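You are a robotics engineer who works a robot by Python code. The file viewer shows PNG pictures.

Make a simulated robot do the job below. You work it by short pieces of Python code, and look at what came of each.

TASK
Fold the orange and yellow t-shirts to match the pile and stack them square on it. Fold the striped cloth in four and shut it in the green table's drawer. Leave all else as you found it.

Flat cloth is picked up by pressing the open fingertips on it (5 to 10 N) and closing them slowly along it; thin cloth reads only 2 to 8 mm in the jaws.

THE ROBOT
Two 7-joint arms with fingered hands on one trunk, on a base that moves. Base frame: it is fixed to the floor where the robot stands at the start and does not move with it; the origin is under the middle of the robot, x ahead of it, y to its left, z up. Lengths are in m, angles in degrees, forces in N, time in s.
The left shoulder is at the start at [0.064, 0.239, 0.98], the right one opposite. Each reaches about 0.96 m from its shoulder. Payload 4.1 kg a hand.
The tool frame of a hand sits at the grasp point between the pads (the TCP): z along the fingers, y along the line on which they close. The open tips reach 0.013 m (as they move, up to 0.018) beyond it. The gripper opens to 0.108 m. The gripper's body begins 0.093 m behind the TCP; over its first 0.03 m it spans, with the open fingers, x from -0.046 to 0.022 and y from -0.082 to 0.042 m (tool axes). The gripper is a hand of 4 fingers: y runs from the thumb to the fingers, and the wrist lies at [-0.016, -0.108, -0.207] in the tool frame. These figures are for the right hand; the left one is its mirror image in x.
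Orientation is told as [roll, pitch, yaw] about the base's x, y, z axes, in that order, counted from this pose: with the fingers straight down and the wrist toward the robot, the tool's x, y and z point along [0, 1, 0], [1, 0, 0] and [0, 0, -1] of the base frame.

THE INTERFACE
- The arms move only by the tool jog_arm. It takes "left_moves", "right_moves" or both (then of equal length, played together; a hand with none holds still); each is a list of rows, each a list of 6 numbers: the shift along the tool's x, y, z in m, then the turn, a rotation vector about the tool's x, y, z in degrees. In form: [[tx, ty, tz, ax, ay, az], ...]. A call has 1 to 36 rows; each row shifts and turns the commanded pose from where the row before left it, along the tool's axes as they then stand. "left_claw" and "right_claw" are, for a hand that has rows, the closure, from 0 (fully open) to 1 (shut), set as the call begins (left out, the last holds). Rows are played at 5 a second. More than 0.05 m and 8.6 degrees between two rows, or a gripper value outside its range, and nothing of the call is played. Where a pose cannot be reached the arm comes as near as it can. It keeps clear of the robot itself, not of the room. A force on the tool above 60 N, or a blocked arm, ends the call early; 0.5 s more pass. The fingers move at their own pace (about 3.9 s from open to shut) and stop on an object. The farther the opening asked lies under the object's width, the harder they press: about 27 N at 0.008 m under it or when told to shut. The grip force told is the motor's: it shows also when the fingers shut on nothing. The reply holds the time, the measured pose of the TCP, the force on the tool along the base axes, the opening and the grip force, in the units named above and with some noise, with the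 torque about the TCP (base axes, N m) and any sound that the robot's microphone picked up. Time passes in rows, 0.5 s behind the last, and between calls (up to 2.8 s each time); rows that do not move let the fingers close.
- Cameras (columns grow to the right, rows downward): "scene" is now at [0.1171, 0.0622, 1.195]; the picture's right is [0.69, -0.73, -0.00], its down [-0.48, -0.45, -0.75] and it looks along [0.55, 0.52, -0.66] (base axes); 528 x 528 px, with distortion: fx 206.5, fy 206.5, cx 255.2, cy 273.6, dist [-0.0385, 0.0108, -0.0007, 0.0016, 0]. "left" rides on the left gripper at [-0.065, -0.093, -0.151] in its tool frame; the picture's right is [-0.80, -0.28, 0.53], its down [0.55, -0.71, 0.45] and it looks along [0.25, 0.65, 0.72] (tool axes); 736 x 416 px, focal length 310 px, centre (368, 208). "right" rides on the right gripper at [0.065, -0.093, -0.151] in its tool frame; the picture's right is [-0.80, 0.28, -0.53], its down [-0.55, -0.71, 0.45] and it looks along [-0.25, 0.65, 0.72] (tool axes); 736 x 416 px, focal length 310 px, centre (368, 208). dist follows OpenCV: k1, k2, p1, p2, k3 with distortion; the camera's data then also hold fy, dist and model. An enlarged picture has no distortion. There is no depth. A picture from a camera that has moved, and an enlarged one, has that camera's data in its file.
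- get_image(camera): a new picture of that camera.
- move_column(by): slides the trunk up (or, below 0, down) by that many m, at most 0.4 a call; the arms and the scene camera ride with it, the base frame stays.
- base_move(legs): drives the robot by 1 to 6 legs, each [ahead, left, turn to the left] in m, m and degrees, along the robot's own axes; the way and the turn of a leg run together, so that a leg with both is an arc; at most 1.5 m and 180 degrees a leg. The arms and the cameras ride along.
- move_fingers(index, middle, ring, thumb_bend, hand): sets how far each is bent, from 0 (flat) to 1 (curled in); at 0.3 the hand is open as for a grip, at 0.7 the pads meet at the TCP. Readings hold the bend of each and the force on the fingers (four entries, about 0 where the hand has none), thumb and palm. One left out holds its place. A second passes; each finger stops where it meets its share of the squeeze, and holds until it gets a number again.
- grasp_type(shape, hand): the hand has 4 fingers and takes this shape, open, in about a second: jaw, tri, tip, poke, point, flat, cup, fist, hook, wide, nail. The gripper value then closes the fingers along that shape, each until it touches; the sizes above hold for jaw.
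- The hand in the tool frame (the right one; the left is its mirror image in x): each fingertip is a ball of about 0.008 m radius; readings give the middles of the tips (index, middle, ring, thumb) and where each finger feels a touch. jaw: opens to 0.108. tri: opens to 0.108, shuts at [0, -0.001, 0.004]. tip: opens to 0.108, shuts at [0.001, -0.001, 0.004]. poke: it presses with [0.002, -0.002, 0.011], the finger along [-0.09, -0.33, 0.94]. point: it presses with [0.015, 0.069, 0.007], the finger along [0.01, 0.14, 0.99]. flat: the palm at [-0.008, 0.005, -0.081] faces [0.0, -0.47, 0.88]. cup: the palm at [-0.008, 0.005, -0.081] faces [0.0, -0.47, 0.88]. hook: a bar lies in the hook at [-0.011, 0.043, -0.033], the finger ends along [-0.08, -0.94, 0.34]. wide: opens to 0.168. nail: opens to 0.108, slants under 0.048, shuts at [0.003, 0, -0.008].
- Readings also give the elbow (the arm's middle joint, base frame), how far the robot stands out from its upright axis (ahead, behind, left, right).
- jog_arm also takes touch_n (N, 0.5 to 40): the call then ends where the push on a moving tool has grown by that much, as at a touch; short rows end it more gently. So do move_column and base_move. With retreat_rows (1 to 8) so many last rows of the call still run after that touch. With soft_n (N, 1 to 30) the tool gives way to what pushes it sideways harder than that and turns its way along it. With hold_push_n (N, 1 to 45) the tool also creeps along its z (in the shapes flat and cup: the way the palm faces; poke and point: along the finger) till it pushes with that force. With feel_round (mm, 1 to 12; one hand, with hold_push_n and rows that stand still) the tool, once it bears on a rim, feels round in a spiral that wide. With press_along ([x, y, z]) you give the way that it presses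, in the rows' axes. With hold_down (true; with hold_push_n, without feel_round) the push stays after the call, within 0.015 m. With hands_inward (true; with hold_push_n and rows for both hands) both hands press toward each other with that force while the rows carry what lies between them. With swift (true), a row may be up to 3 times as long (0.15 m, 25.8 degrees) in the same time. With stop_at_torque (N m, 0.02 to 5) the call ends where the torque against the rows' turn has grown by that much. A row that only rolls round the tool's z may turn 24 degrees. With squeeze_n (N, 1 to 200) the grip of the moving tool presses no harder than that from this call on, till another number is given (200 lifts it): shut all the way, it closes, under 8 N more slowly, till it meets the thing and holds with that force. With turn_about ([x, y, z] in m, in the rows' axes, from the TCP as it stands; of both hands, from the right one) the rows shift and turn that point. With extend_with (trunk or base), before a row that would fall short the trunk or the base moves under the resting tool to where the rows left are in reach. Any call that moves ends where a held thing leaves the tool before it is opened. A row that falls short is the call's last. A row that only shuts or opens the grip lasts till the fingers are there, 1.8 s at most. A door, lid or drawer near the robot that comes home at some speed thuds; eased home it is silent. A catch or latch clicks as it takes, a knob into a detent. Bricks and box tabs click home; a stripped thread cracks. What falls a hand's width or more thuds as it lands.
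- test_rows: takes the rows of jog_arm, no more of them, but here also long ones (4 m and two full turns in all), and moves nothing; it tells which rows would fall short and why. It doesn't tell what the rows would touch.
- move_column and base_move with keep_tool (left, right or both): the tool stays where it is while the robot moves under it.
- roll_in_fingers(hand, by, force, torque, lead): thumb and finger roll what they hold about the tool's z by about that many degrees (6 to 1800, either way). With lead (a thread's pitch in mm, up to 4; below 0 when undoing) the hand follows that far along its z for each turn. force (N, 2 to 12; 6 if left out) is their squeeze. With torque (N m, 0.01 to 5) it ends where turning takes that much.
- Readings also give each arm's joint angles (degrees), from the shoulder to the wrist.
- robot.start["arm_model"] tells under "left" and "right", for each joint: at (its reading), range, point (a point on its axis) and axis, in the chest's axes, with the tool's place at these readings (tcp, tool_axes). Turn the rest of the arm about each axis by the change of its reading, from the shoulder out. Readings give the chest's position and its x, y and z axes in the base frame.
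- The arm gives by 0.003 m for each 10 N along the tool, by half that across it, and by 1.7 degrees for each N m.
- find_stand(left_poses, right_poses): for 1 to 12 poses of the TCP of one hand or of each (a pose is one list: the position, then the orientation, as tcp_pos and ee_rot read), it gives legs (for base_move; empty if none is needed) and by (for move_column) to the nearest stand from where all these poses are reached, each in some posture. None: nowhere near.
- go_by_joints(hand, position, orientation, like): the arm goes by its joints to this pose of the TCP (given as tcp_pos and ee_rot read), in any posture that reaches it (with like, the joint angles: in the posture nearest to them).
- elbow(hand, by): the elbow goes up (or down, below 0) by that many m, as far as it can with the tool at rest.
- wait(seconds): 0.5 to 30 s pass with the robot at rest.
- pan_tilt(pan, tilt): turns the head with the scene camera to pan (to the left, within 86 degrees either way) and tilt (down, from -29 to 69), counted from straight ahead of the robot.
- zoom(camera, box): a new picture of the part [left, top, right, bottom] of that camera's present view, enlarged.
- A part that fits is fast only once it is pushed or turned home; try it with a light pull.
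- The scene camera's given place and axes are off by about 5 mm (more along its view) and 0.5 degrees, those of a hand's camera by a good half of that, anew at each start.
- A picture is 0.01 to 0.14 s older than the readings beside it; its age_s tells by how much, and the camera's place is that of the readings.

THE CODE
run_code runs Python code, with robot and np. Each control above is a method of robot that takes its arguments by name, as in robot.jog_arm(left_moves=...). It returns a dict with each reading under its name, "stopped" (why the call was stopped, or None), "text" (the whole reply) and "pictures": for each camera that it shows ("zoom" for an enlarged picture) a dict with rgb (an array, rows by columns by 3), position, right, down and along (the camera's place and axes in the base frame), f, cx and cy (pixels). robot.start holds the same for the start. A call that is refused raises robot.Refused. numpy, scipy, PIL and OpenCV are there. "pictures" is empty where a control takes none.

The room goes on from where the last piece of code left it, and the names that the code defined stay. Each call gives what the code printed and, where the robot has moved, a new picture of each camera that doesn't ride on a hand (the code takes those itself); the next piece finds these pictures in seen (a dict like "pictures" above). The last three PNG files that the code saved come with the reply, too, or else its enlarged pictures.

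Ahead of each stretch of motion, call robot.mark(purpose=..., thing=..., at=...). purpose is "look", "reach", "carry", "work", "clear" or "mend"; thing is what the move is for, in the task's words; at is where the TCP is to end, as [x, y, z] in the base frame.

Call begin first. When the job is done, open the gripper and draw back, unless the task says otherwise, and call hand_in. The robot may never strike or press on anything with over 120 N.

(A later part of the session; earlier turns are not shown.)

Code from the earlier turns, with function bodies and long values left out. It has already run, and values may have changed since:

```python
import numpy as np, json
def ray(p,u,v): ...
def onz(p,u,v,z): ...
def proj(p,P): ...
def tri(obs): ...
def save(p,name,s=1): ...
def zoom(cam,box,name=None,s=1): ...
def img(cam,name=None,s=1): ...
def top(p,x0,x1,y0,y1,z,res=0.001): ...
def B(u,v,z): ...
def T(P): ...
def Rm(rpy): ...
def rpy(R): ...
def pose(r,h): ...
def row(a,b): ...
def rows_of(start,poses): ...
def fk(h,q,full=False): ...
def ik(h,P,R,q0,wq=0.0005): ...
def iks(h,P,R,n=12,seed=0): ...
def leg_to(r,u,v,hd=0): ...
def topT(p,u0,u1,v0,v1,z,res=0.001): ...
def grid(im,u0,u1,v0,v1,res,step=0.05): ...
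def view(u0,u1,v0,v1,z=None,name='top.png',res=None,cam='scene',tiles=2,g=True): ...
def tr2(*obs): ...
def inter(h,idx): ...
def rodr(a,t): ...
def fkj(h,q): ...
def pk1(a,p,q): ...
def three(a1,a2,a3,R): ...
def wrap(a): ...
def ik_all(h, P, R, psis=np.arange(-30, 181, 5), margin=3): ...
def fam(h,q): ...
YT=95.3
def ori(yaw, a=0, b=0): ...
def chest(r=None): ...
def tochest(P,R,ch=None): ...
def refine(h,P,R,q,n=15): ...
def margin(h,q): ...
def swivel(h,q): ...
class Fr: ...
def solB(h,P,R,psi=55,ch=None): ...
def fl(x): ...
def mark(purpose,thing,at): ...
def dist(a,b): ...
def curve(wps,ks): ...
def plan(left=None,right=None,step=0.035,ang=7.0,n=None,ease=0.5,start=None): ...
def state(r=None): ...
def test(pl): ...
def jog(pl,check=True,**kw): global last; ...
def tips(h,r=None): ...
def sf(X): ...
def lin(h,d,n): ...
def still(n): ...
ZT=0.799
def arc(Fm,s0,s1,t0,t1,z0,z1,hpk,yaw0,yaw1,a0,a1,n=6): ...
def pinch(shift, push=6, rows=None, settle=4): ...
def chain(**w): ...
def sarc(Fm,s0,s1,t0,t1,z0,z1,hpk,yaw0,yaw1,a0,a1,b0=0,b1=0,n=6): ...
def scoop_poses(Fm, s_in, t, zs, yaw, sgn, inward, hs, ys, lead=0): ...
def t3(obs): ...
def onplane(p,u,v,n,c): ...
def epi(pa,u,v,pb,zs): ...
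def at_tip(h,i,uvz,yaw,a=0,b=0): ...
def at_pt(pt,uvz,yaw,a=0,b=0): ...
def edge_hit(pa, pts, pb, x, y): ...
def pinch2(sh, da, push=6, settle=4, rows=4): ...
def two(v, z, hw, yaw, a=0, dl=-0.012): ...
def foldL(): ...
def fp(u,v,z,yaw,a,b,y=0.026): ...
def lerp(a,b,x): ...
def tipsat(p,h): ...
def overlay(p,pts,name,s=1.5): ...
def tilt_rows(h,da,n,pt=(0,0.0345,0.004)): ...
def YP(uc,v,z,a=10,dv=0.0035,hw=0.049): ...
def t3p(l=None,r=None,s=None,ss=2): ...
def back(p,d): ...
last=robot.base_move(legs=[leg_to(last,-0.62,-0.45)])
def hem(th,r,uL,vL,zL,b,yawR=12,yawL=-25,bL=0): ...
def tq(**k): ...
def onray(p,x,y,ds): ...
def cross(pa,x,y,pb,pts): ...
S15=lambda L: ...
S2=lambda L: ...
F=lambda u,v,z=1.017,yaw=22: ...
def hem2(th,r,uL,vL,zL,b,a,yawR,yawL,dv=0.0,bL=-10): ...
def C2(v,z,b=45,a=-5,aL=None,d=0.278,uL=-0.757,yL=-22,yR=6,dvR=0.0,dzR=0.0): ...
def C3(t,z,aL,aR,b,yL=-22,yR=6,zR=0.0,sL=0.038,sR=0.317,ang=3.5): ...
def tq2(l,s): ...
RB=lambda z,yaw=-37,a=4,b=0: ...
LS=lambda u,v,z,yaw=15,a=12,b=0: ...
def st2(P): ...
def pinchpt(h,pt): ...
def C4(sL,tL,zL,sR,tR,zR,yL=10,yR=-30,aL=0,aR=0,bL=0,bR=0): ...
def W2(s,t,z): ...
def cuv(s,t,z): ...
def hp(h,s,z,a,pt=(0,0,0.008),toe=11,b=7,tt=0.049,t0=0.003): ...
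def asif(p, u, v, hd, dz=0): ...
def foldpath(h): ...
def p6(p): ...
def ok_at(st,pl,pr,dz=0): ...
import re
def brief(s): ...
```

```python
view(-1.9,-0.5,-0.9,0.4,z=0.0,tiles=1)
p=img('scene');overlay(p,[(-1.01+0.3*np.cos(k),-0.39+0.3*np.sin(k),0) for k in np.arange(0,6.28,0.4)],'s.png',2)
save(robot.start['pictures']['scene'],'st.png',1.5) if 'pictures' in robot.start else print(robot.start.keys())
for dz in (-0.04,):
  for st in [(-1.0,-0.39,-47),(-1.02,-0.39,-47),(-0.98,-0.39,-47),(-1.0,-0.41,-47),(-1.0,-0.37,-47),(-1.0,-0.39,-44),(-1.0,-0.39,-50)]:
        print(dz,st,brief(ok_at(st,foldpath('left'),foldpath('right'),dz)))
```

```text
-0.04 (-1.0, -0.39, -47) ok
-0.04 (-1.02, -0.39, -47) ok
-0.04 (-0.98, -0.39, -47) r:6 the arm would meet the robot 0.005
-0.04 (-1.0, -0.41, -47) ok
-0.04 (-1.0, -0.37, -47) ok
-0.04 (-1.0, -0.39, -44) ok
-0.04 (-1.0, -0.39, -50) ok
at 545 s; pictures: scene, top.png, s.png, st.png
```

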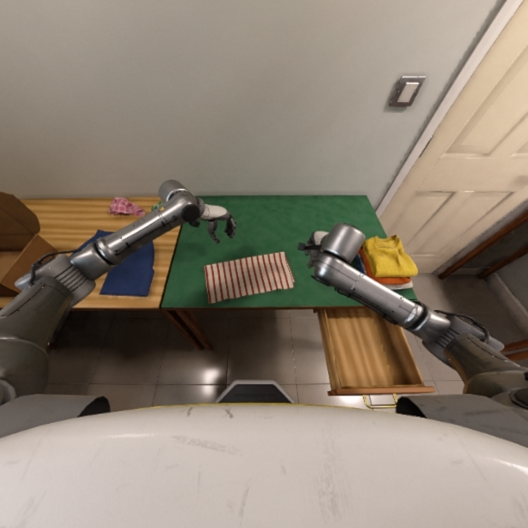

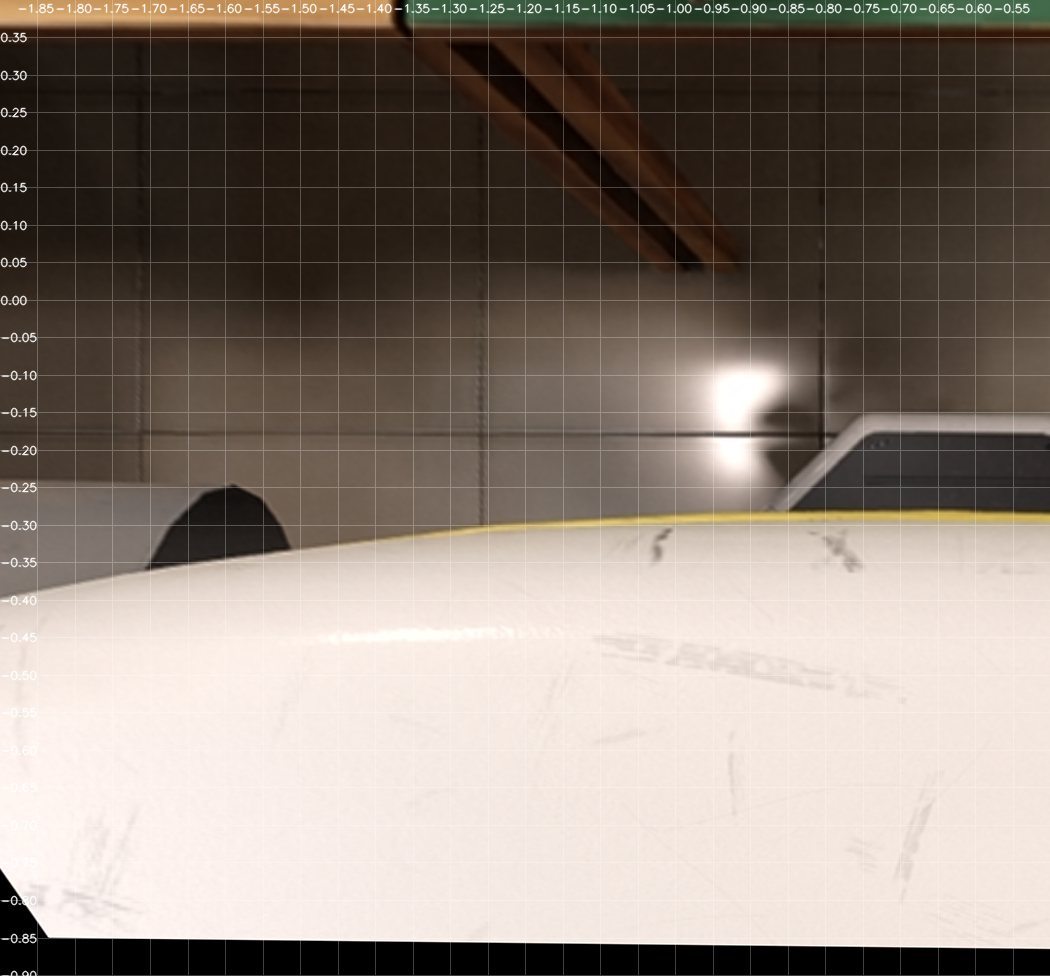

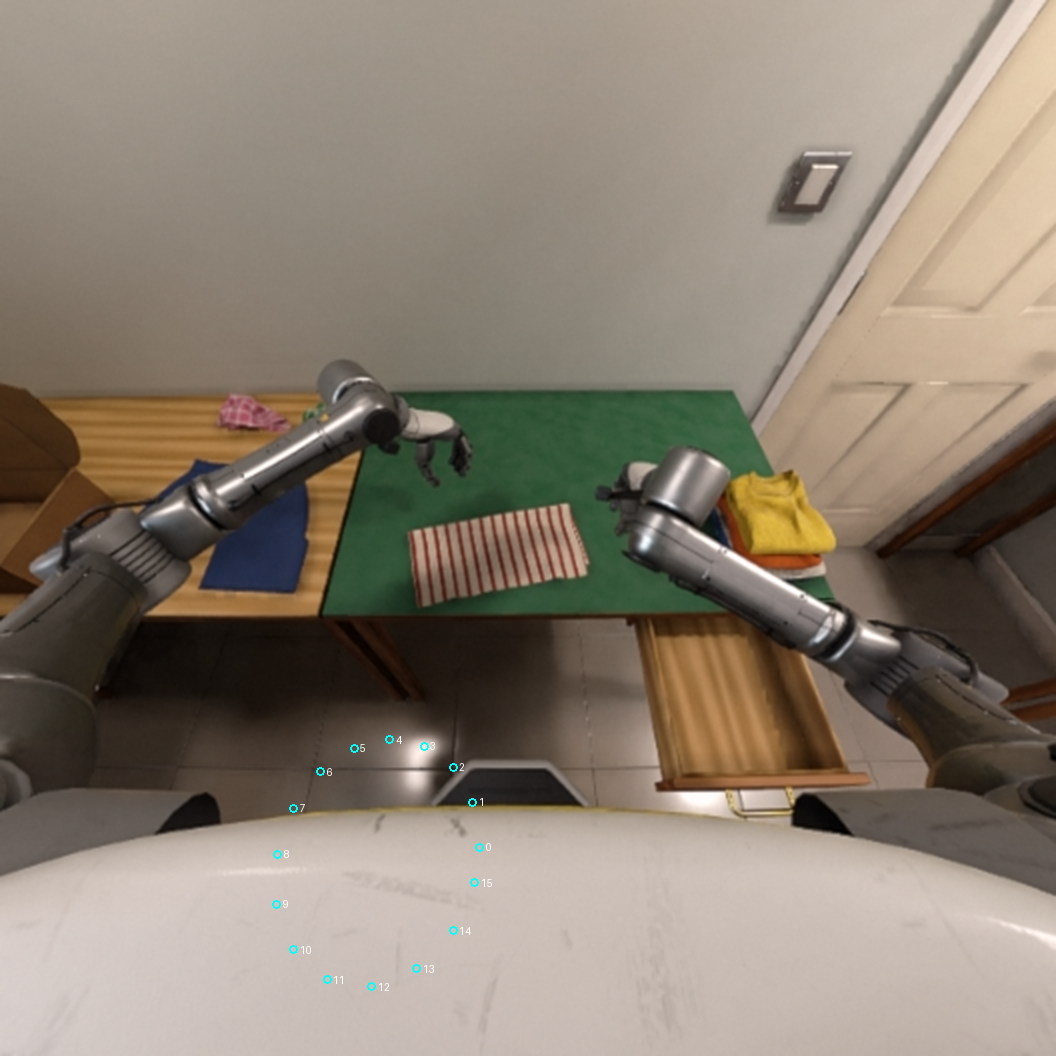

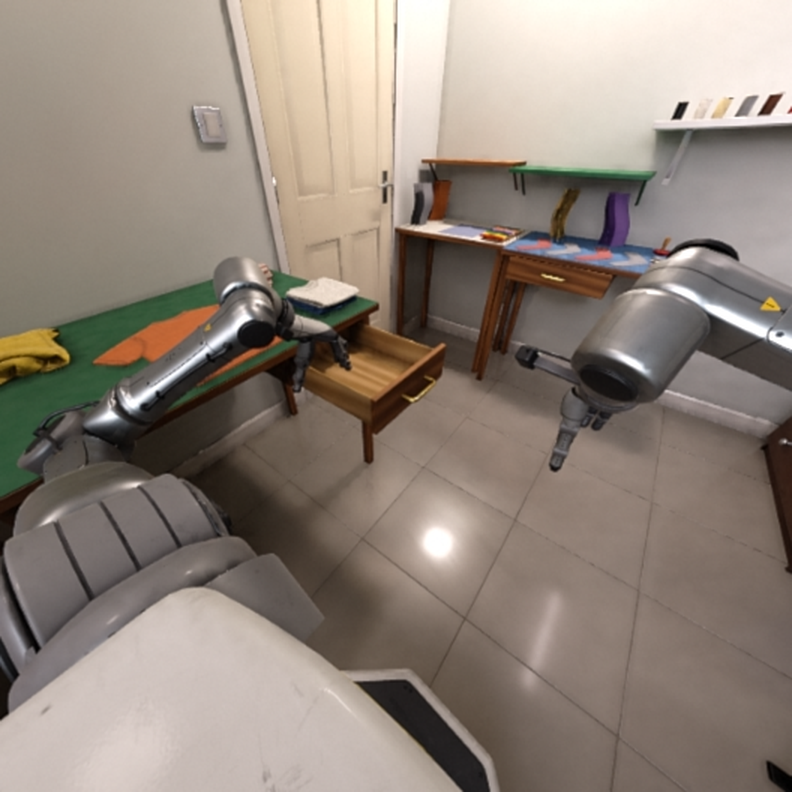

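```python
mark('reach','striped cloth',hp('left',0.33,0.803,3))
last=robot.base_move(legs=[leg_to(last,-1.005,-0.395,-46)]);print(last['stopped'])
last=robot.move_column(by=-0.04)
state();x,y,h=last['robot x, y, heading'];print(T([x,y,0]),h-YT)
view(-0.96,-0.30,-0.1,0.4)
pL=img('left','l.png',1.5);pR=img('right','r.png',1.5)
```

```text
None
L uvz [-0.5969  0.1487  0.8869] yaw -100 a -0 F [0.3, 0.7, 0.4] w 0.0334 gf 0.1 ff [0.1, 0.0, 0.1, 0.0, 0.0, 0.0] q [45, 40, -47, 97, 65, -60, 0]
R uvz [-0.4587 -0.1394  0.8885] yaw -56 a 0 F [-0.6, 1.2, 0.2] w 0.0322 gf 0.1 ff [0.0, 0.1, 0.0, 0.0, 0.0, 0.0] q [24, 40, -44, 124, 13, -89, 70]
t 548.5 stopped None {} chest z 1.2597
[-1.0022 -0.3949  0.    ] -46.4
at 548 s; pictures: scene, top.png, l.png, r.png
```

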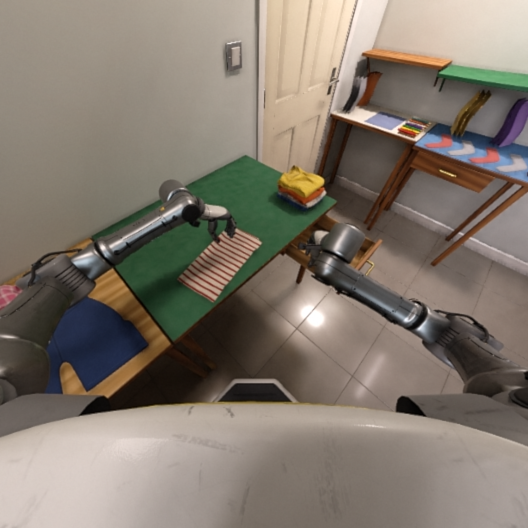

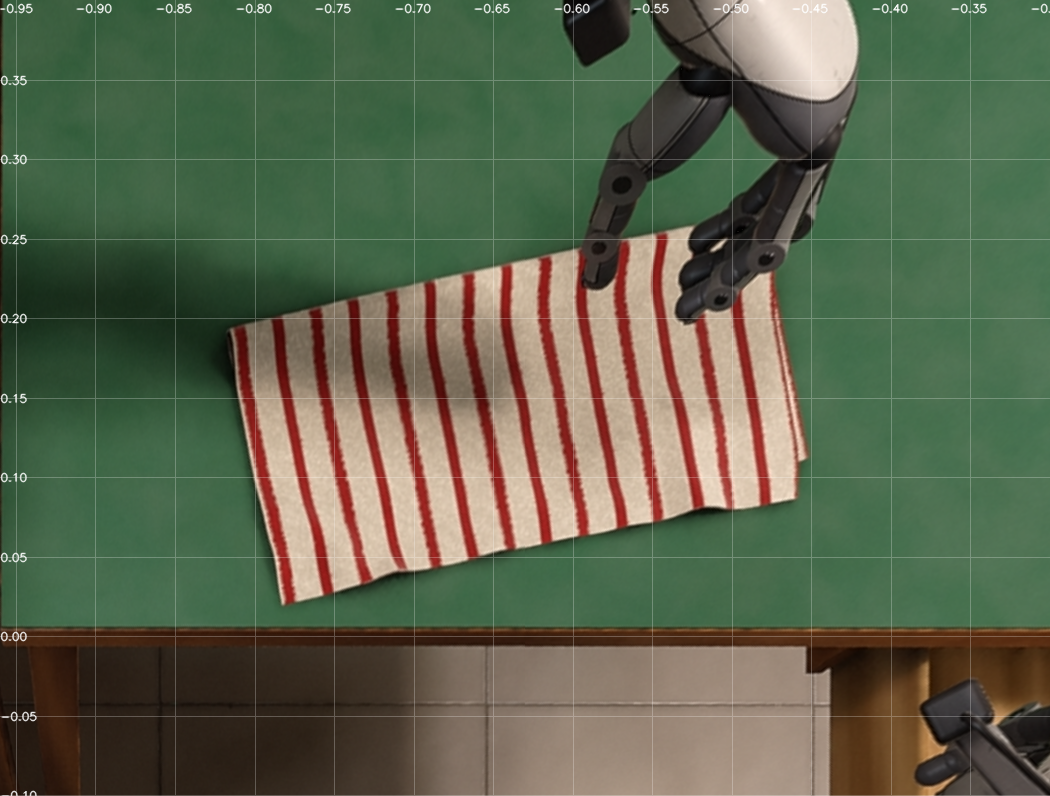

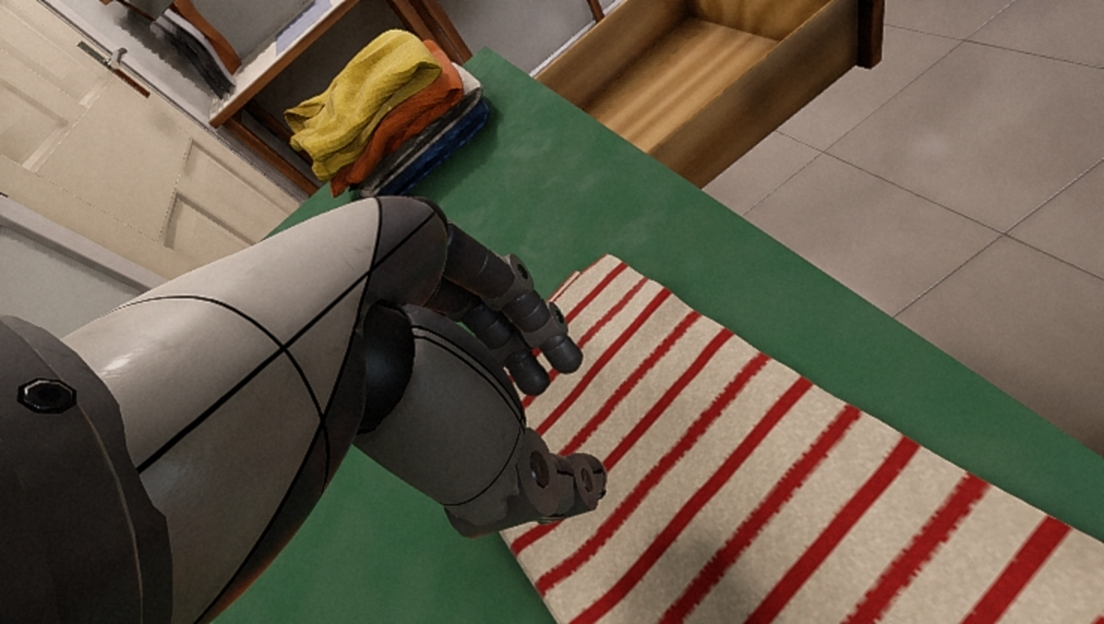

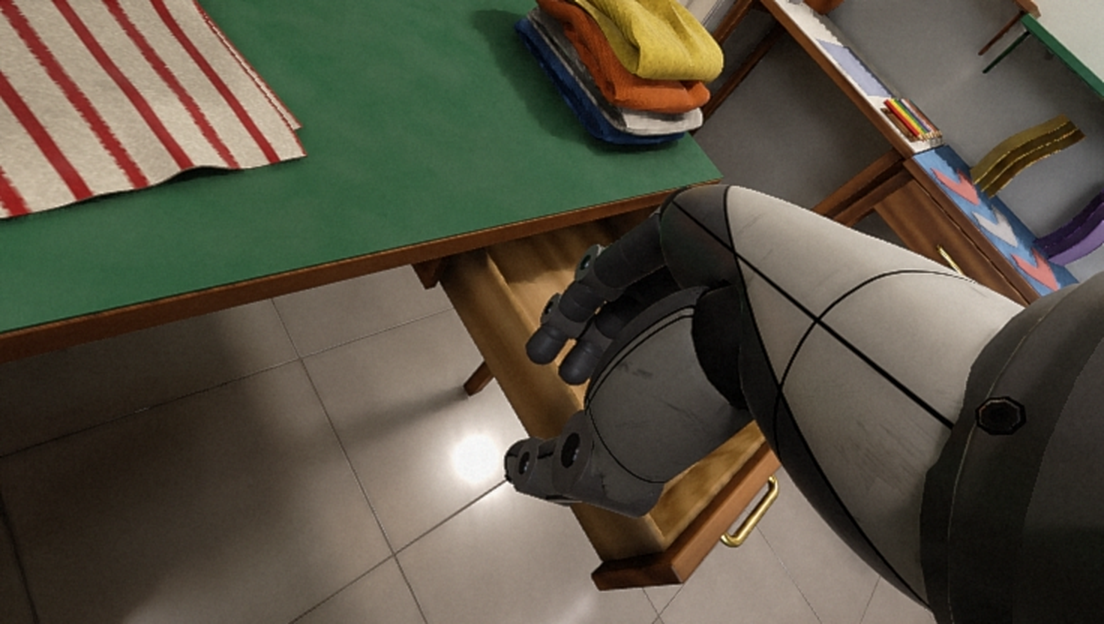

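```python
print(t3p(l=(610,254),r=(305,155)),t3p(l=(578,271),r=(299,126)))
for p,(x,y) in [(pL,(610,254)),(pR,(305,155)),(pL,(578,271)),(pR,(299,126))]:
    print(T(onz(p,x/1.5,y/1.5,ZT+0.002)).round(4))
# table's front edge
for p,(x,y) in [(pL,(700,186)),(pL,(1100,450)),(pR,(2,333)),(pR,(415,243)),(pR,(720,178))]:
    print('edge',T(onz(p,x/1.5,y/1.5,ZT)).round(4))
z=zoom('scene',[160,210,280,330],'z.png',2)
```

```text
(array([-0.4596,  0.0812,  0.7973]), array([0.0042, 0.0042])) (array([-0.4529,  0.1067,  0.7972]), array([0.0038, 0.0038]))
[-0.4685  0.0807  0.801 ]
[-0.4571  0.0816  0.801 ]
[-0.4616  0.1057  0.801 ]
[-0.451   0.1065  0.801 ]
edge [-0.4702  0.0028  0.799 ]
edge [-0.6993  0.0033  0.799 ]
edge [-0.6049  0.0027  0.799 ]
edge [-0.4194  0.0023  0.799 ]
edge [-0.0029 -0.0007  0.799 ]
at 548 s; pictures: z.png
```

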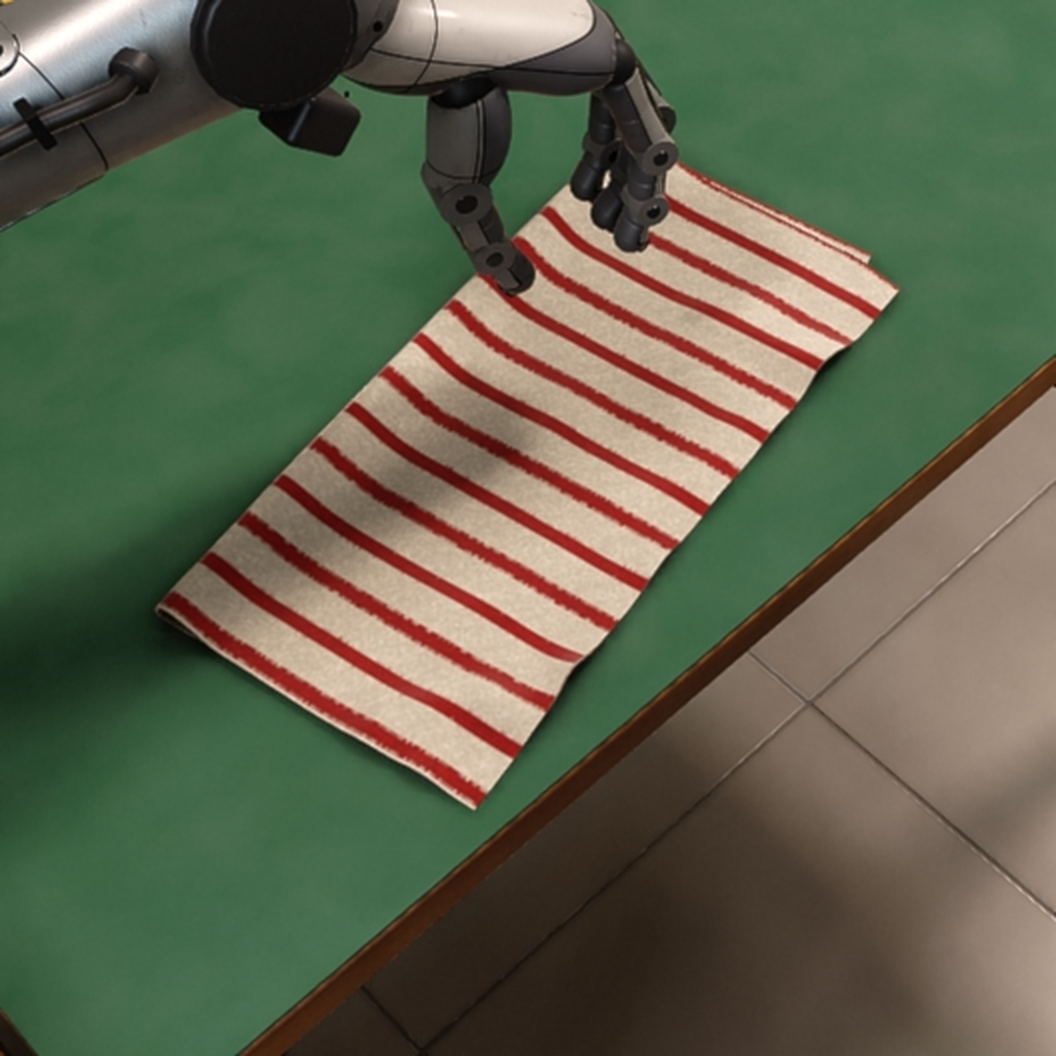

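```python
def hp(h,s,z,a,pt=(0,0,0.008),toe=13,b=8,tt=0.049,t0=0.004):
    sg=1 if h=='left' else -1
    return at_pt(pt,cuv(s,t0+sg*tt,z),-78-sg*toe,a,-sg*b)
def cst(P):
    c,sn=np.cos(np.radians(12)),np.sin(np.radians(12));P=np.atleast_2d(P);d=P[:,:2]-[-0.8015,0.0975]
    return np.c_[c*d[:,0]+sn*d[:,1],-sn*d[:,0]+c*d[:,1],P[:,2]].round(4)
gl=hp('left',0.331,0.826,3,pt=(0,0,0.004));gr=hp('right',0.329,0.826,3,pt=(0,0,0.004))
wl=hp('left',0.31,0.875,2,pt=(0,0,0.004),tt=0.05);wr=hp('right',0.325,0.875,2,pt=(0,0,0.004),tt=0.085)
mark('reach','striped cloth',gl)
jog(plan(left=[wl,gl],right=[wr,gr]),left_claw=0.65,right_claw=0.65)
print(cst(tips('left')),cst(tips('right')))
pL=img('left','l.png',1.5);pR=img('right','r.png',1.5);z=zoom('scene',[215,205,295,285],'z.png',2)
```

```text
10 rows: ok
L uvz [-0.4884  0.2183  0.8298] yaw -91 a 3 F [-0.1, -2.0, -0.2] w 0.037 gf 0.2 ff [0.1, 0.0, 0.0, 0.1, 0.0, 0.0] q [59, 21, -48, 50, 72, -54, -15]
R uvz [-0.4692  0.1212  0.8288] yaw -65 a 3 F [-1.6, 0.9, -0.1] w 0.0355 gf 0.0 ff [0.1, 0.0, 0.0, 0.0, 0.0, 0.0] q [48, 10, -52, 70, 12, -76, 81]
t 551.6 stopped None {"left joints allow a turn about the tool's z of": [10.0, -20.0], "right joints allow a turn about the tool's z of": [40.0, -110.0]} chest z 1.2599
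[[0.3547 0.0381 0.8255]
 [0.3595 0.0563 0.8233]
 [0.3631 0.0742 0.8241]
 [0.3056 0.0602 0.8281]] [[ 0.3537 -0.032   0.8247]
 [ 0.3582 -0.049   0.8211]
 [ 0.3624 -0.0666  0.8234]
 [ 0.3038 -0.0538  0.827 ]]
at 552 s; pictures: scene, l.png, r.png, z.png
```

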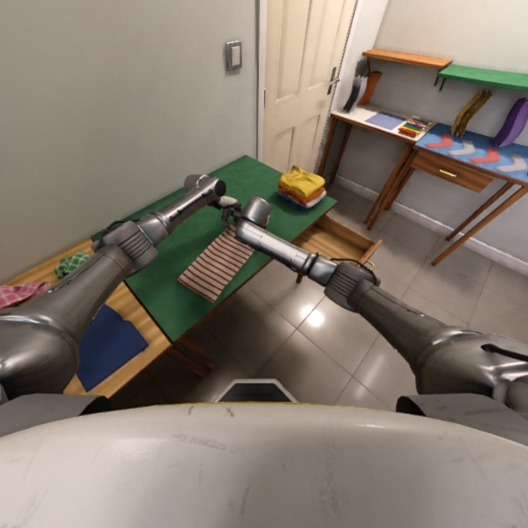

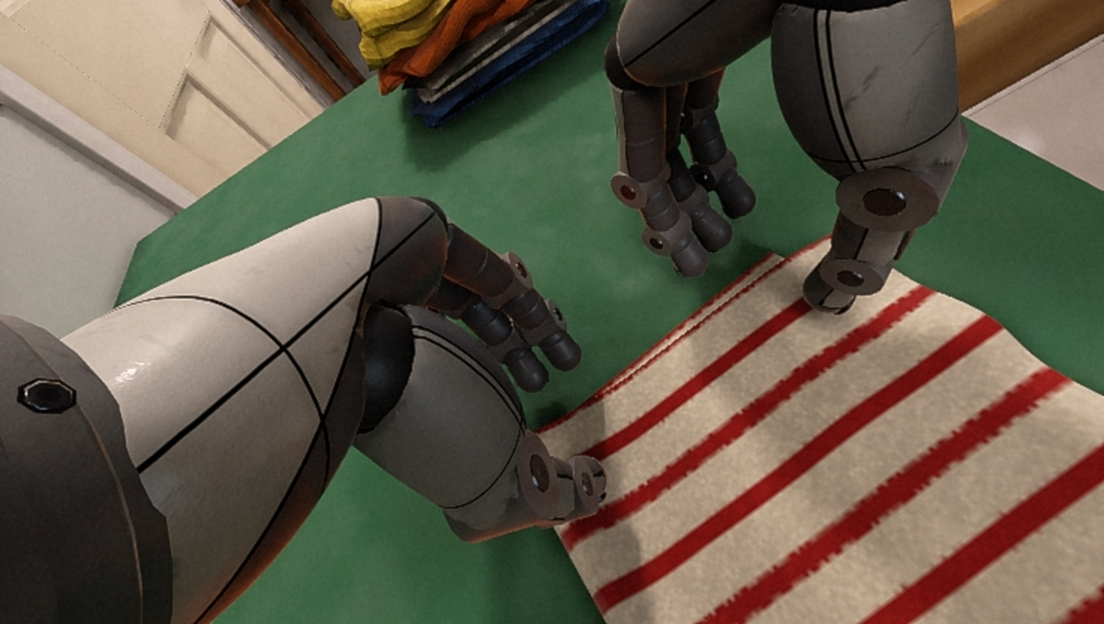

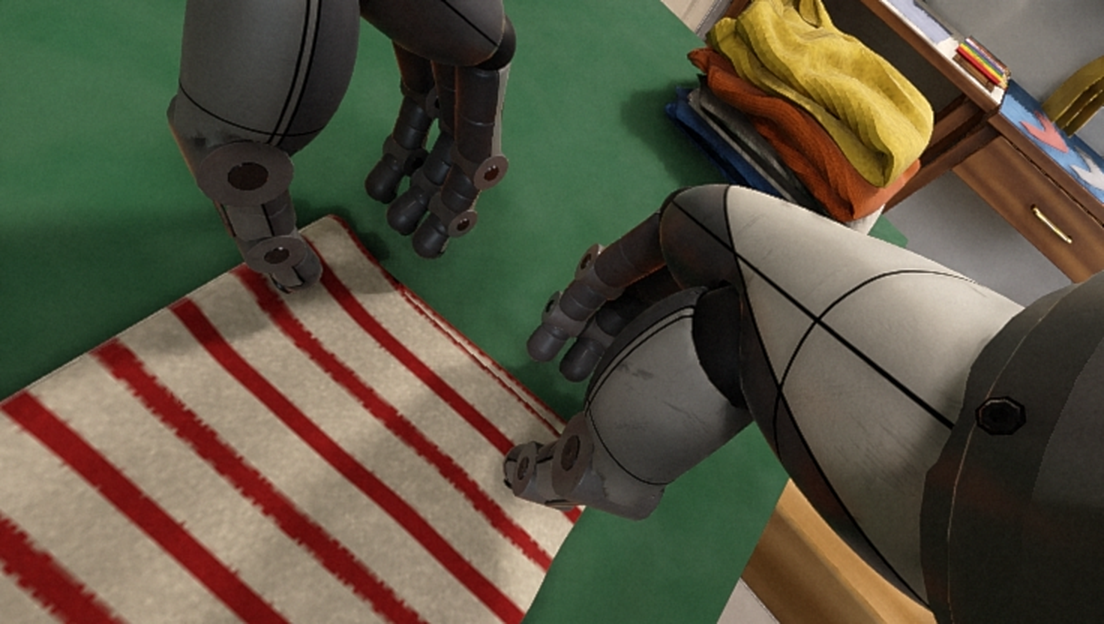

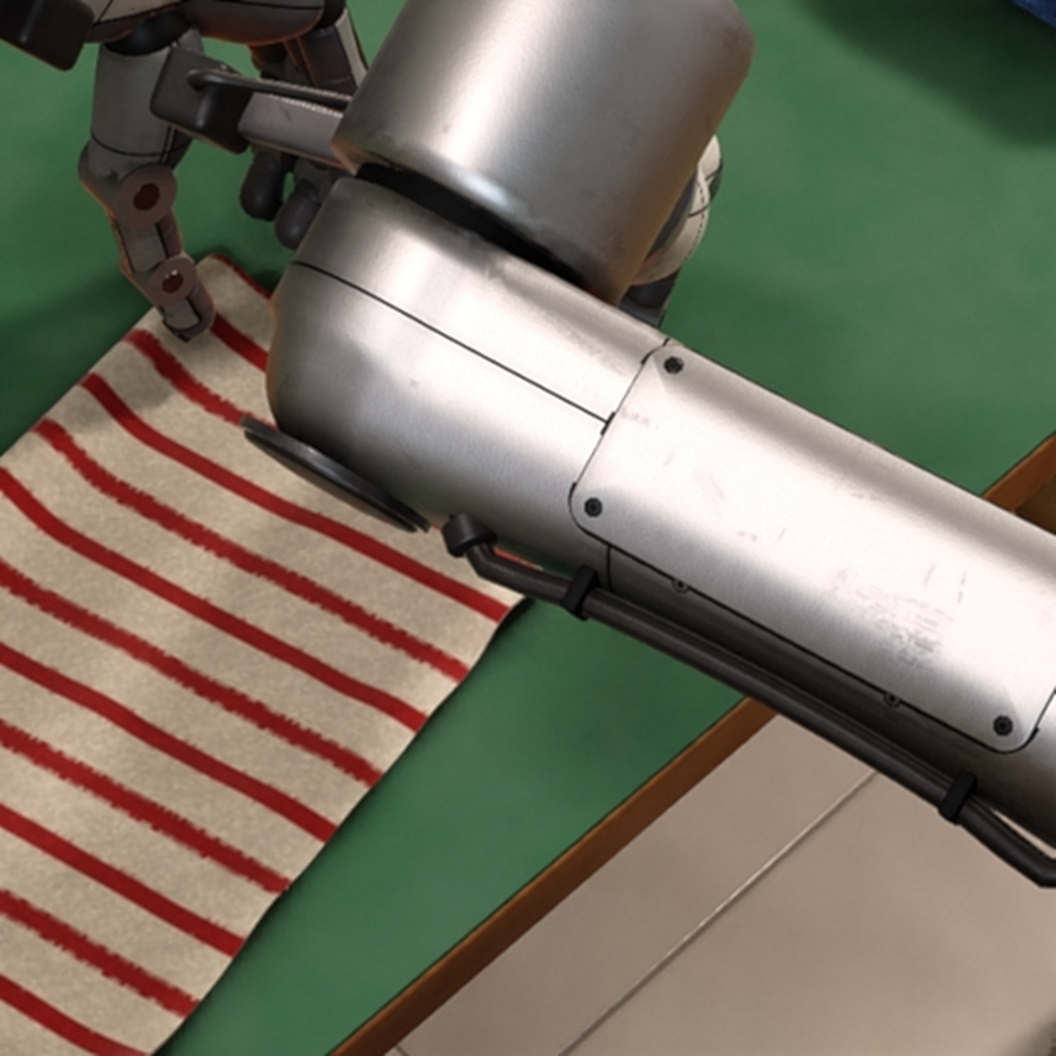

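```python
for p,pts in [(pL,[(780,254),(700,310),(610,381)]),(pR,[(400,283),(480,352),(560,420)])]:
    for x,y in pts: print(cst(T(onz(p,x/1.5,y/1.5,ZT+0.001))))
print(cst(t3p(l=(540,432),r=(335,215))[0]))
```

```text
[[ 0.3362 -0.0636  0.8   ]]
[[ 0.3399 -0.0203  0.8   ]]
[[0.3411 0.0321 0.8   ]]
[[0.348  0.0412 0.8   ]]
[[ 0.3465 -0.0086  0.8   ]]
[[ 0.3453 -0.0578  0.8   ]]
[[0.3251 0.0631 0.8414]]
at 552 s; pictures: none, as the robot has not moved
```

```python
mark('reach','striped cloth',hp('left',0.312,0.803,9))
jog({'left_moves':lin('left',[0,0,-0.0155],3),'right_moves':lin('right',[0,0,-0.014],3)},check=False)
pinch2({'left':-0.019,'right':-0.019},{'left':5,'right':5},push=7,settle=5)
print(cst(tips('left')),cst(tips('right')))
pL=img('left','l.png',1.5);pR=img('right','r.png',1.5)
```

```text
L uvz [-0.4884  0.2178  0.815 ] yaw -91 a 3 F [0.5, -1.0, 1.9] w 0.0372 gf 0.0 ff [0.0, 1.7, 0.0, 0.0, 0.0, 0.1] q [59, 19, -48, 47, 73, -53, -17]
R uvz [-0.4684  0.121   0.816 ] yaw -65 a 3 F [-0.4, 1.6, 2.9] w 0.0358 gf 0.0 ff [0.0, 2.3, 0.1, 0.0, 0.0, 0.0] q [48, 9, -52, 68, 11, -74, 81]
t 553.4 stopped None {'left_touch': [None, [0.0138, 0.0249, 0.0126], None, None], 'right_touch': [None, [-0.0146, 0.0248, 0.0131], None, None], "left joints allow a turn about the tool's z of": [0.0, -20.0], "right joints allow a turn about the tool's z of": [40.0, -100.0]} chest z 1.2599
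L uvz [-0.4882  0.2177  0.8148] yaw -91 a 3 F [-0.3, -0.1, 7.2] w 0.037 gf 0.0 ff [0.1, 6.5, 0.0, 0.0, 0.0, 0.0] q [59, 19, -48, 47, 73, -53, -18]
R uvz [-0.4679  0.1213  0.8153] yaw -65 a 2 F [0.2, 1.3, 8.2] w 0.036 gf 0.0 ff [0.0, 7.3, 0.0, 0.0, 0.0, 0.1] q [48, 9, -52, 68, 11, -74, 81]
t 554.9 stopped None {'left_mean force': [0.01, -0.37, 6.42], 'left_touch': [None, [0.0137, 0.0238, 0.0133], None, None], 'right_mean force': [0.44, 2.16, 5.9], 'right_touch': [None, [-0.0139, 0.0243, 0.0115], None, None], "left joints allow a turn about the tool's z of": [0.0, -10.0], "right joints allow a turn about the tool's z of": [40.0, -110.0]} chest z 1.26
L uvz [-0.5086  0.2179  0.813 ] yaw -92 a 8 F [-1.6, -0.4, 6.9] w 0.0 gf 27.4 ff [0.1, 0.0, 0.1, 0.0, 0.0, 0.0] q [60, 20, -50, 48, 72, -58, -16]
R uvz [-0.4881  0.1135  0.8137] yaw -64 a 8 F [-1.1, 2.2, 5.6] w 0.0 gf 27.1 ff [0.1, 0.0, 0.0, 0.0, 0.0, 0.1] q [47, 9, -51, 70, 15, -77, 79]
t 557.4 stopped None {'left_mean force': [1.17, -0.38, 5.37], 'right_mean force': [0.45, 1.55, 4.3], "left joints allow a turn about the tool's z of": [10.0, -20.0], "right joints allow a turn about the tool's z of": [40.0, -100.0]} chest z 1.2599
[[0.3132 0.0457 0.81  ]
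 [0.3134 0.0669 0.8096]
 [0.3185 0.084  0.8094]
 [0.3092 0.0547 0.8108]] [[ 0.311  -0.0365  0.8097]
 [ 0.3101 -0.0598  0.8115]
 [ 0.3158 -0.0765  0.8088]
 [ 0.3107 -0.0462  0.8118]]
at 558 s; pictures: scene, l.png, r.png
```

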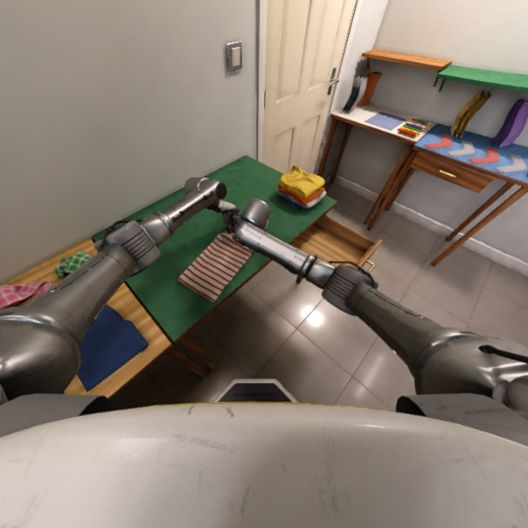

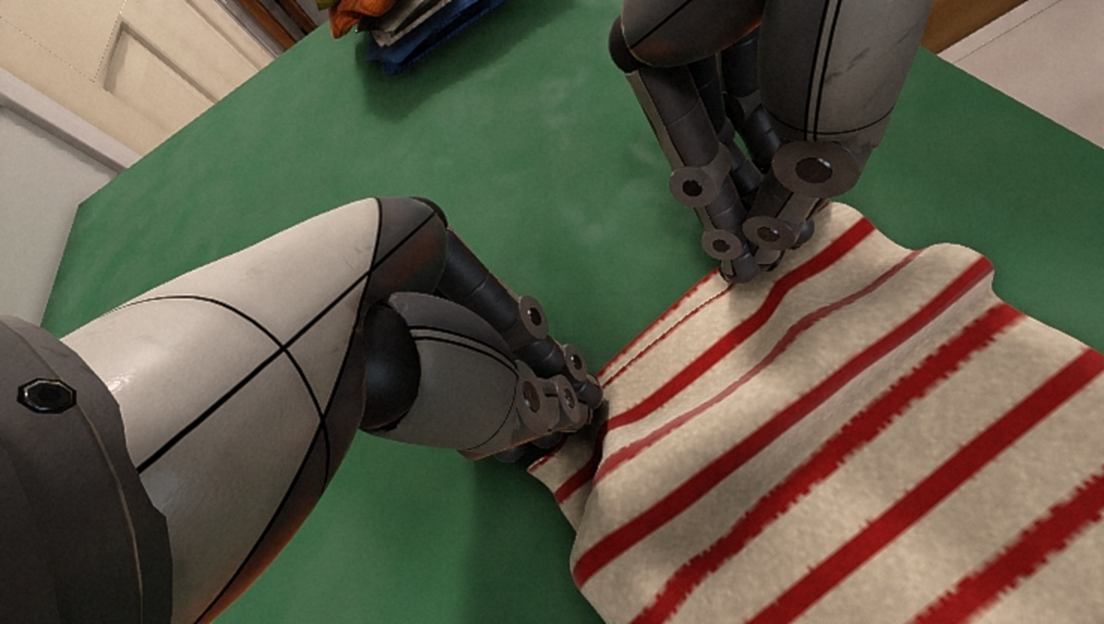

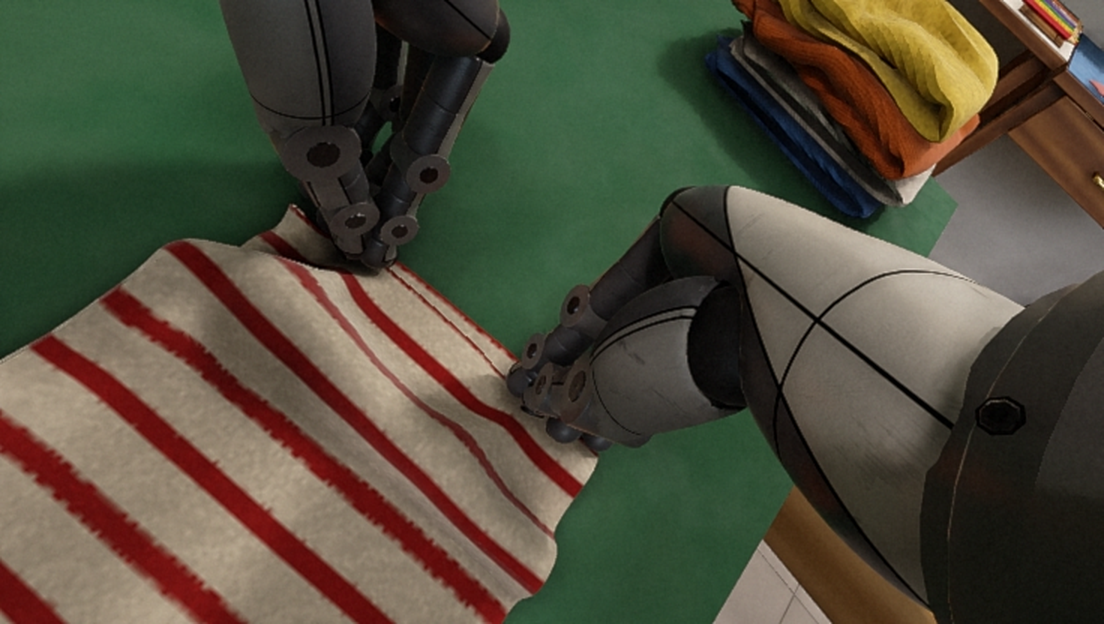

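```python
KW=dict(toe=11,b=7.5,tt=0.052,t0=0.008,pt=(0,0,0.004))
gl=hp('left',0.171,0.832,0,**KW);gr=hp('right',0.171,0.832,-1,**KW)
def upp(h,d): P,R=pose(last,h);return (P+np.array([0,0,d]),R)
mark('mend','striped cloth',gl)
jog(plan(left=[upp('left',0.025),hp('left',0.25,0.86,2,**KW),gl],right=[upp('right',0.025),hp('right',0.25,0.86,2,**KW),gr],step=0.02),left_claw=0.45,right_claw=0.45)
print(cst(tips('left')),cst(tips('right')))
pL=img('left','l.png',1.5);pR=img('right','r.png',1.5);z=zoom('scene',[160,200,280,320],'z.png',2)
```

```text
11 rows: ok
L uvz [-0.6467  0.1923  0.8329] yaw -89 a 0 F [-0.7, -0.3, -1.3] w 0.0564 gf 0.1 ff [0.1, 0.0, 0.1, 0.0, 0.0, 0.0] q [36, 42, -44, 96, 60, -56, 4]
R uvz [-0.6245  0.0895  0.8346] yaw -67 a -1 F [0.2, 1.9, -0.7] w 0.0588 gf 0.1 ff [0.0, 0.1, 0.0, 0.1, 0.0, 0.1] q [39, 3, -60, 87, -3, -94, 92]
t 561.0 stopped None {"left joints allow a turn about the tool's z of": [100.0, -20.0], "right joints allow a turn about the tool's z of": [40.0, -100.0]} chest z 1.2597
[[0.2051 0.045  0.8297]
 [0.2089 0.063  0.8276]
 [0.2143 0.0807 0.8293]
 [0.1355 0.0704 0.8292]] [[ 0.2058 -0.0281  0.8326]
 [ 0.21   -0.047   0.8297]
 [ 0.2137 -0.0645  0.8306]
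 [ 0.1344 -0.0558  0.8307]]
at 561 s; pictures: scene, l.png, r.png, z.png
```

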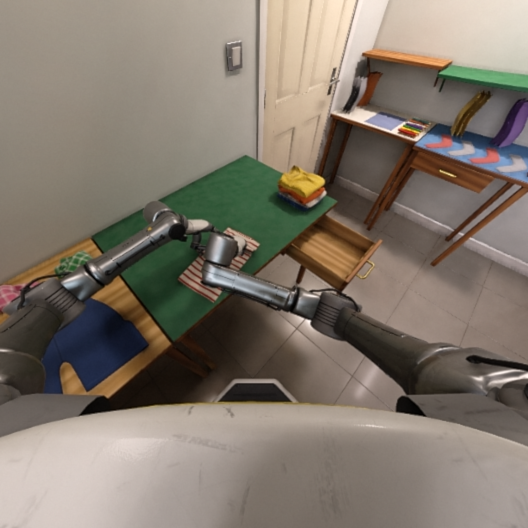

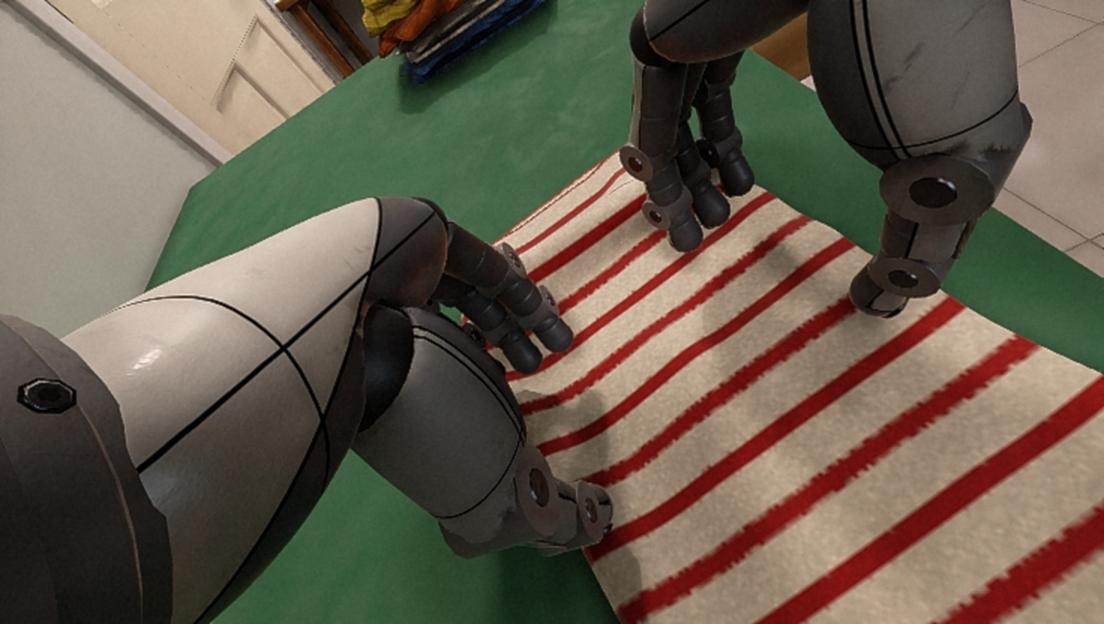

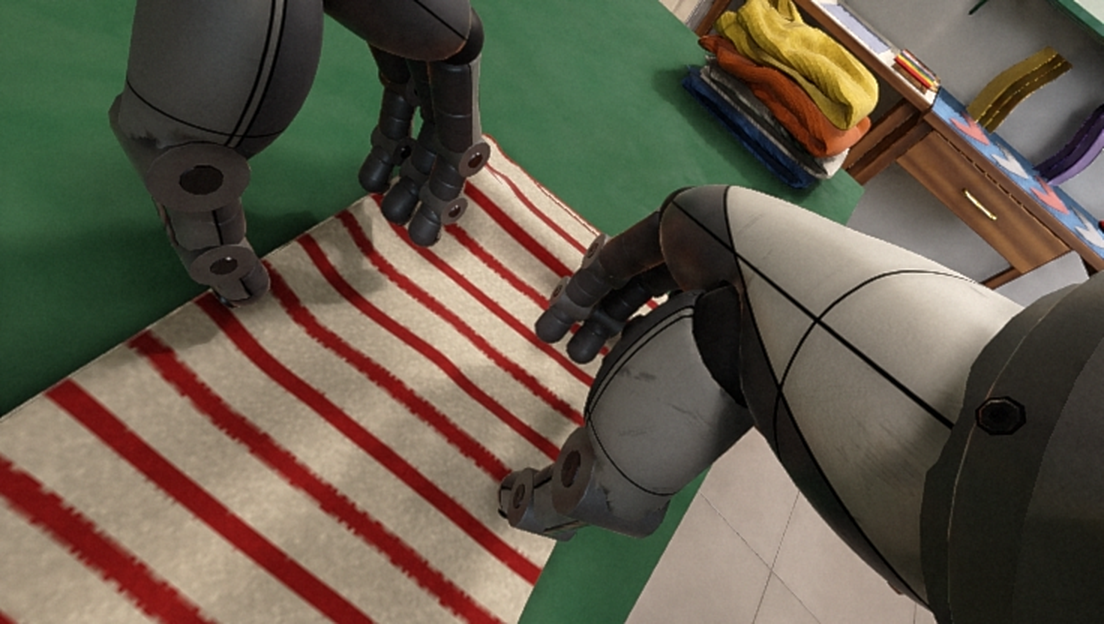

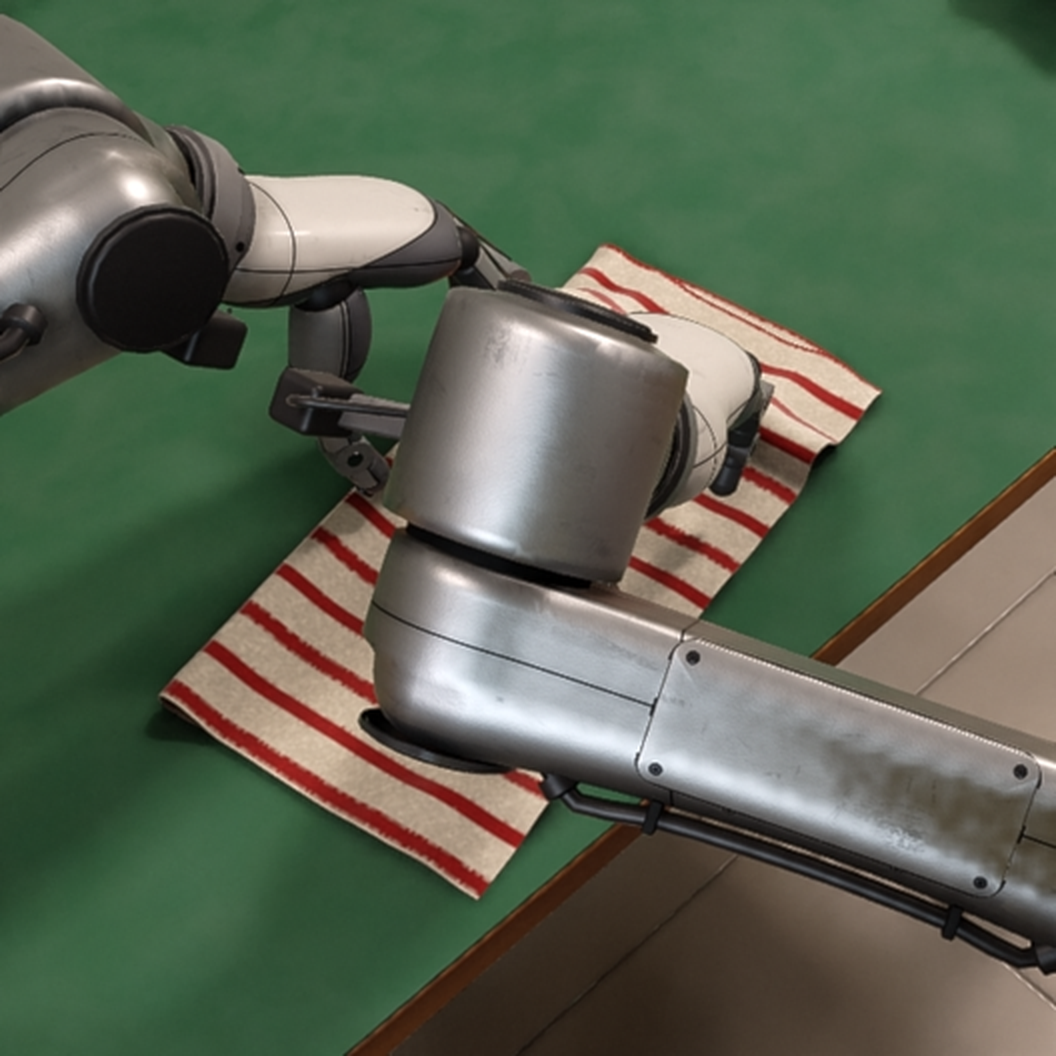

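```python
gl=hp('left',0.171,0.8125,0.3,**KW);gr=hp('right',0.171,0.8135,-0.3,**KW)
print(T(gl[0]),T(gr[0]))
mark('reach','striped cloth',gl)
ml=lin('left',[0,0,-0.017],3);mr=lin('right',[0,0,-0.019],3)
for r_ in ml: r_[3]=0.1
for r_ in mr: r_[3]=0.22
jog({'left_moves':ml,'right_moves':mr},check=False)
jog({'left_moves':still(6),'right_moves':still(6)},check=False,hold_push_n=8)
print(cst(tips('left')),cst(tips('right')),last['left_ft_torque'],last['right_ft_torque'])
jog({'left_moves':still(14),'right_moves':still(14)},check=False,hold_push_n=8,left_claw=1,right_claw=1)
print(cst(tips('left')),cst(tips('right')))
pL=img('left','l.png',1.5);pR=img('right','r.png',1.5);z=zoom('scene',[160,200,280,320],'z.png',2)
```

```text
[-0.6467  0.1923  0.8165] [-0.6249  0.0895  0.8175]
L uvz [-0.6461  0.1914  0.8158] yaw -89 a 0 F [-1.2, -2.8, -0.1] w 0.0578 gf 0.1 ff [0.0, 0.0, 0.1, 0.0, 0.1, 0.1] q [36, 41, -44, 94, 60, -54, 2]
R uvz [-0.6241  0.0893  0.8155] yaw -67 a -1 F [0.6, 0.0, 0.7] w 0.0588 gf 0.0 ff [0.0, 0.1, 0.0, 0.0, 0.0, 0.0] q [38, 3, -61, 85, -3, -92, 93]
t 562.1 stopped None {"left joints allow a turn about the tool's z of": [90.0, -20.0], "right joints allow a turn about the tool's z of": [40.0, -100.0]} chest z 1.2601
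L uvz [-0.6453  0.1916  0.814 ] yaw -89 a -1 F [-0.7, -1.5, 9.0] w 0.0593 gf 0.0 ff [0.1, 0.1, 0.0, 0.0, 0.1, 0.1] q [35, 41, -44, 93, 60, -54, 2]
R uvz [-0.6248  0.0897  0.8149] yaw -67 a -1 F [2.4, -0.5, 7.8] w 0.0595 gf 0.0 ff [0.0, 0.0, 0.0, 0.0, 0.1, 0.1] q [39, 3, -61, 84, -3, -91, 93]
t 563.5 stopped None {'left_mean force': [-0.31, -1.11, 7.21], 'right_mean force': [1.94, -0.32, 6.42], "left joints allow a turn about the tool's z of": [90.0, -10.0], "right joints allow a turn about the tool's z of": [40.0, -100.0]} chest z 1.2601
[[0.2064 0.0441 0.8112]
 [0.2099 0.0624 0.809 ]
 [0.215  0.0784 0.811 ]
 [0.1347 0.0705 0.8105]] [[ 0.2055 -0.0278  0.813 ]
 [ 0.2106 -0.0465  0.81  ]
 [ 0.2135 -0.0642  0.8109]
 [ 0.1342 -0.0556  0.8109]] [0.26, -0.34, 0.18] [0.03, 0.09, -0.01]
L uvz [-0.6463  0.1906  0.8135] yaw -89 a -0 F [0.1, -2.0, 8.3] w 0.0 gf 26.9 ff [0.0, 0.1, 0.0, 0.0, 0.0, 0.1] q [36, 41, -44, 93, 60, -54, 2]
R uvz [-0.6255  0.0906  0.8137] yaw -67 a -0 F [0.8, 2.1, 8.0] w 0.0 gf 27.3 ff [0.0, 0.1, 0.0, 0.1, 0.0, 0.1] q [38, 3, -61, 84, -3, -91, 93]
t 569.7 stopped None {'left_mean force': [-0.35, -1.74, 8.1], 'right_mean force': [0.77, 2.25, 7.98], "left joints allow a turn about the tool's z of": [90.0, -10.0], "right joints allow a turn about the tool's z of": [40.0, -100.0]} chest z 1.2601
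[[0.1715 0.0498 0.811 ]
 [0.1785 0.0652 0.8089]
 [0.1768 0.0857 0.8097]
 [0.1591 0.0606 0.8108]] [[ 0.1717 -0.0324  0.8098]
 [ 0.1828 -0.0506  0.8114]
 [ 0.1774 -0.0698  0.8099]
 [ 0.1621 -0.0437  0.8107]]
at 570 s; pictures: scene, l.png, r.png, z.png
```

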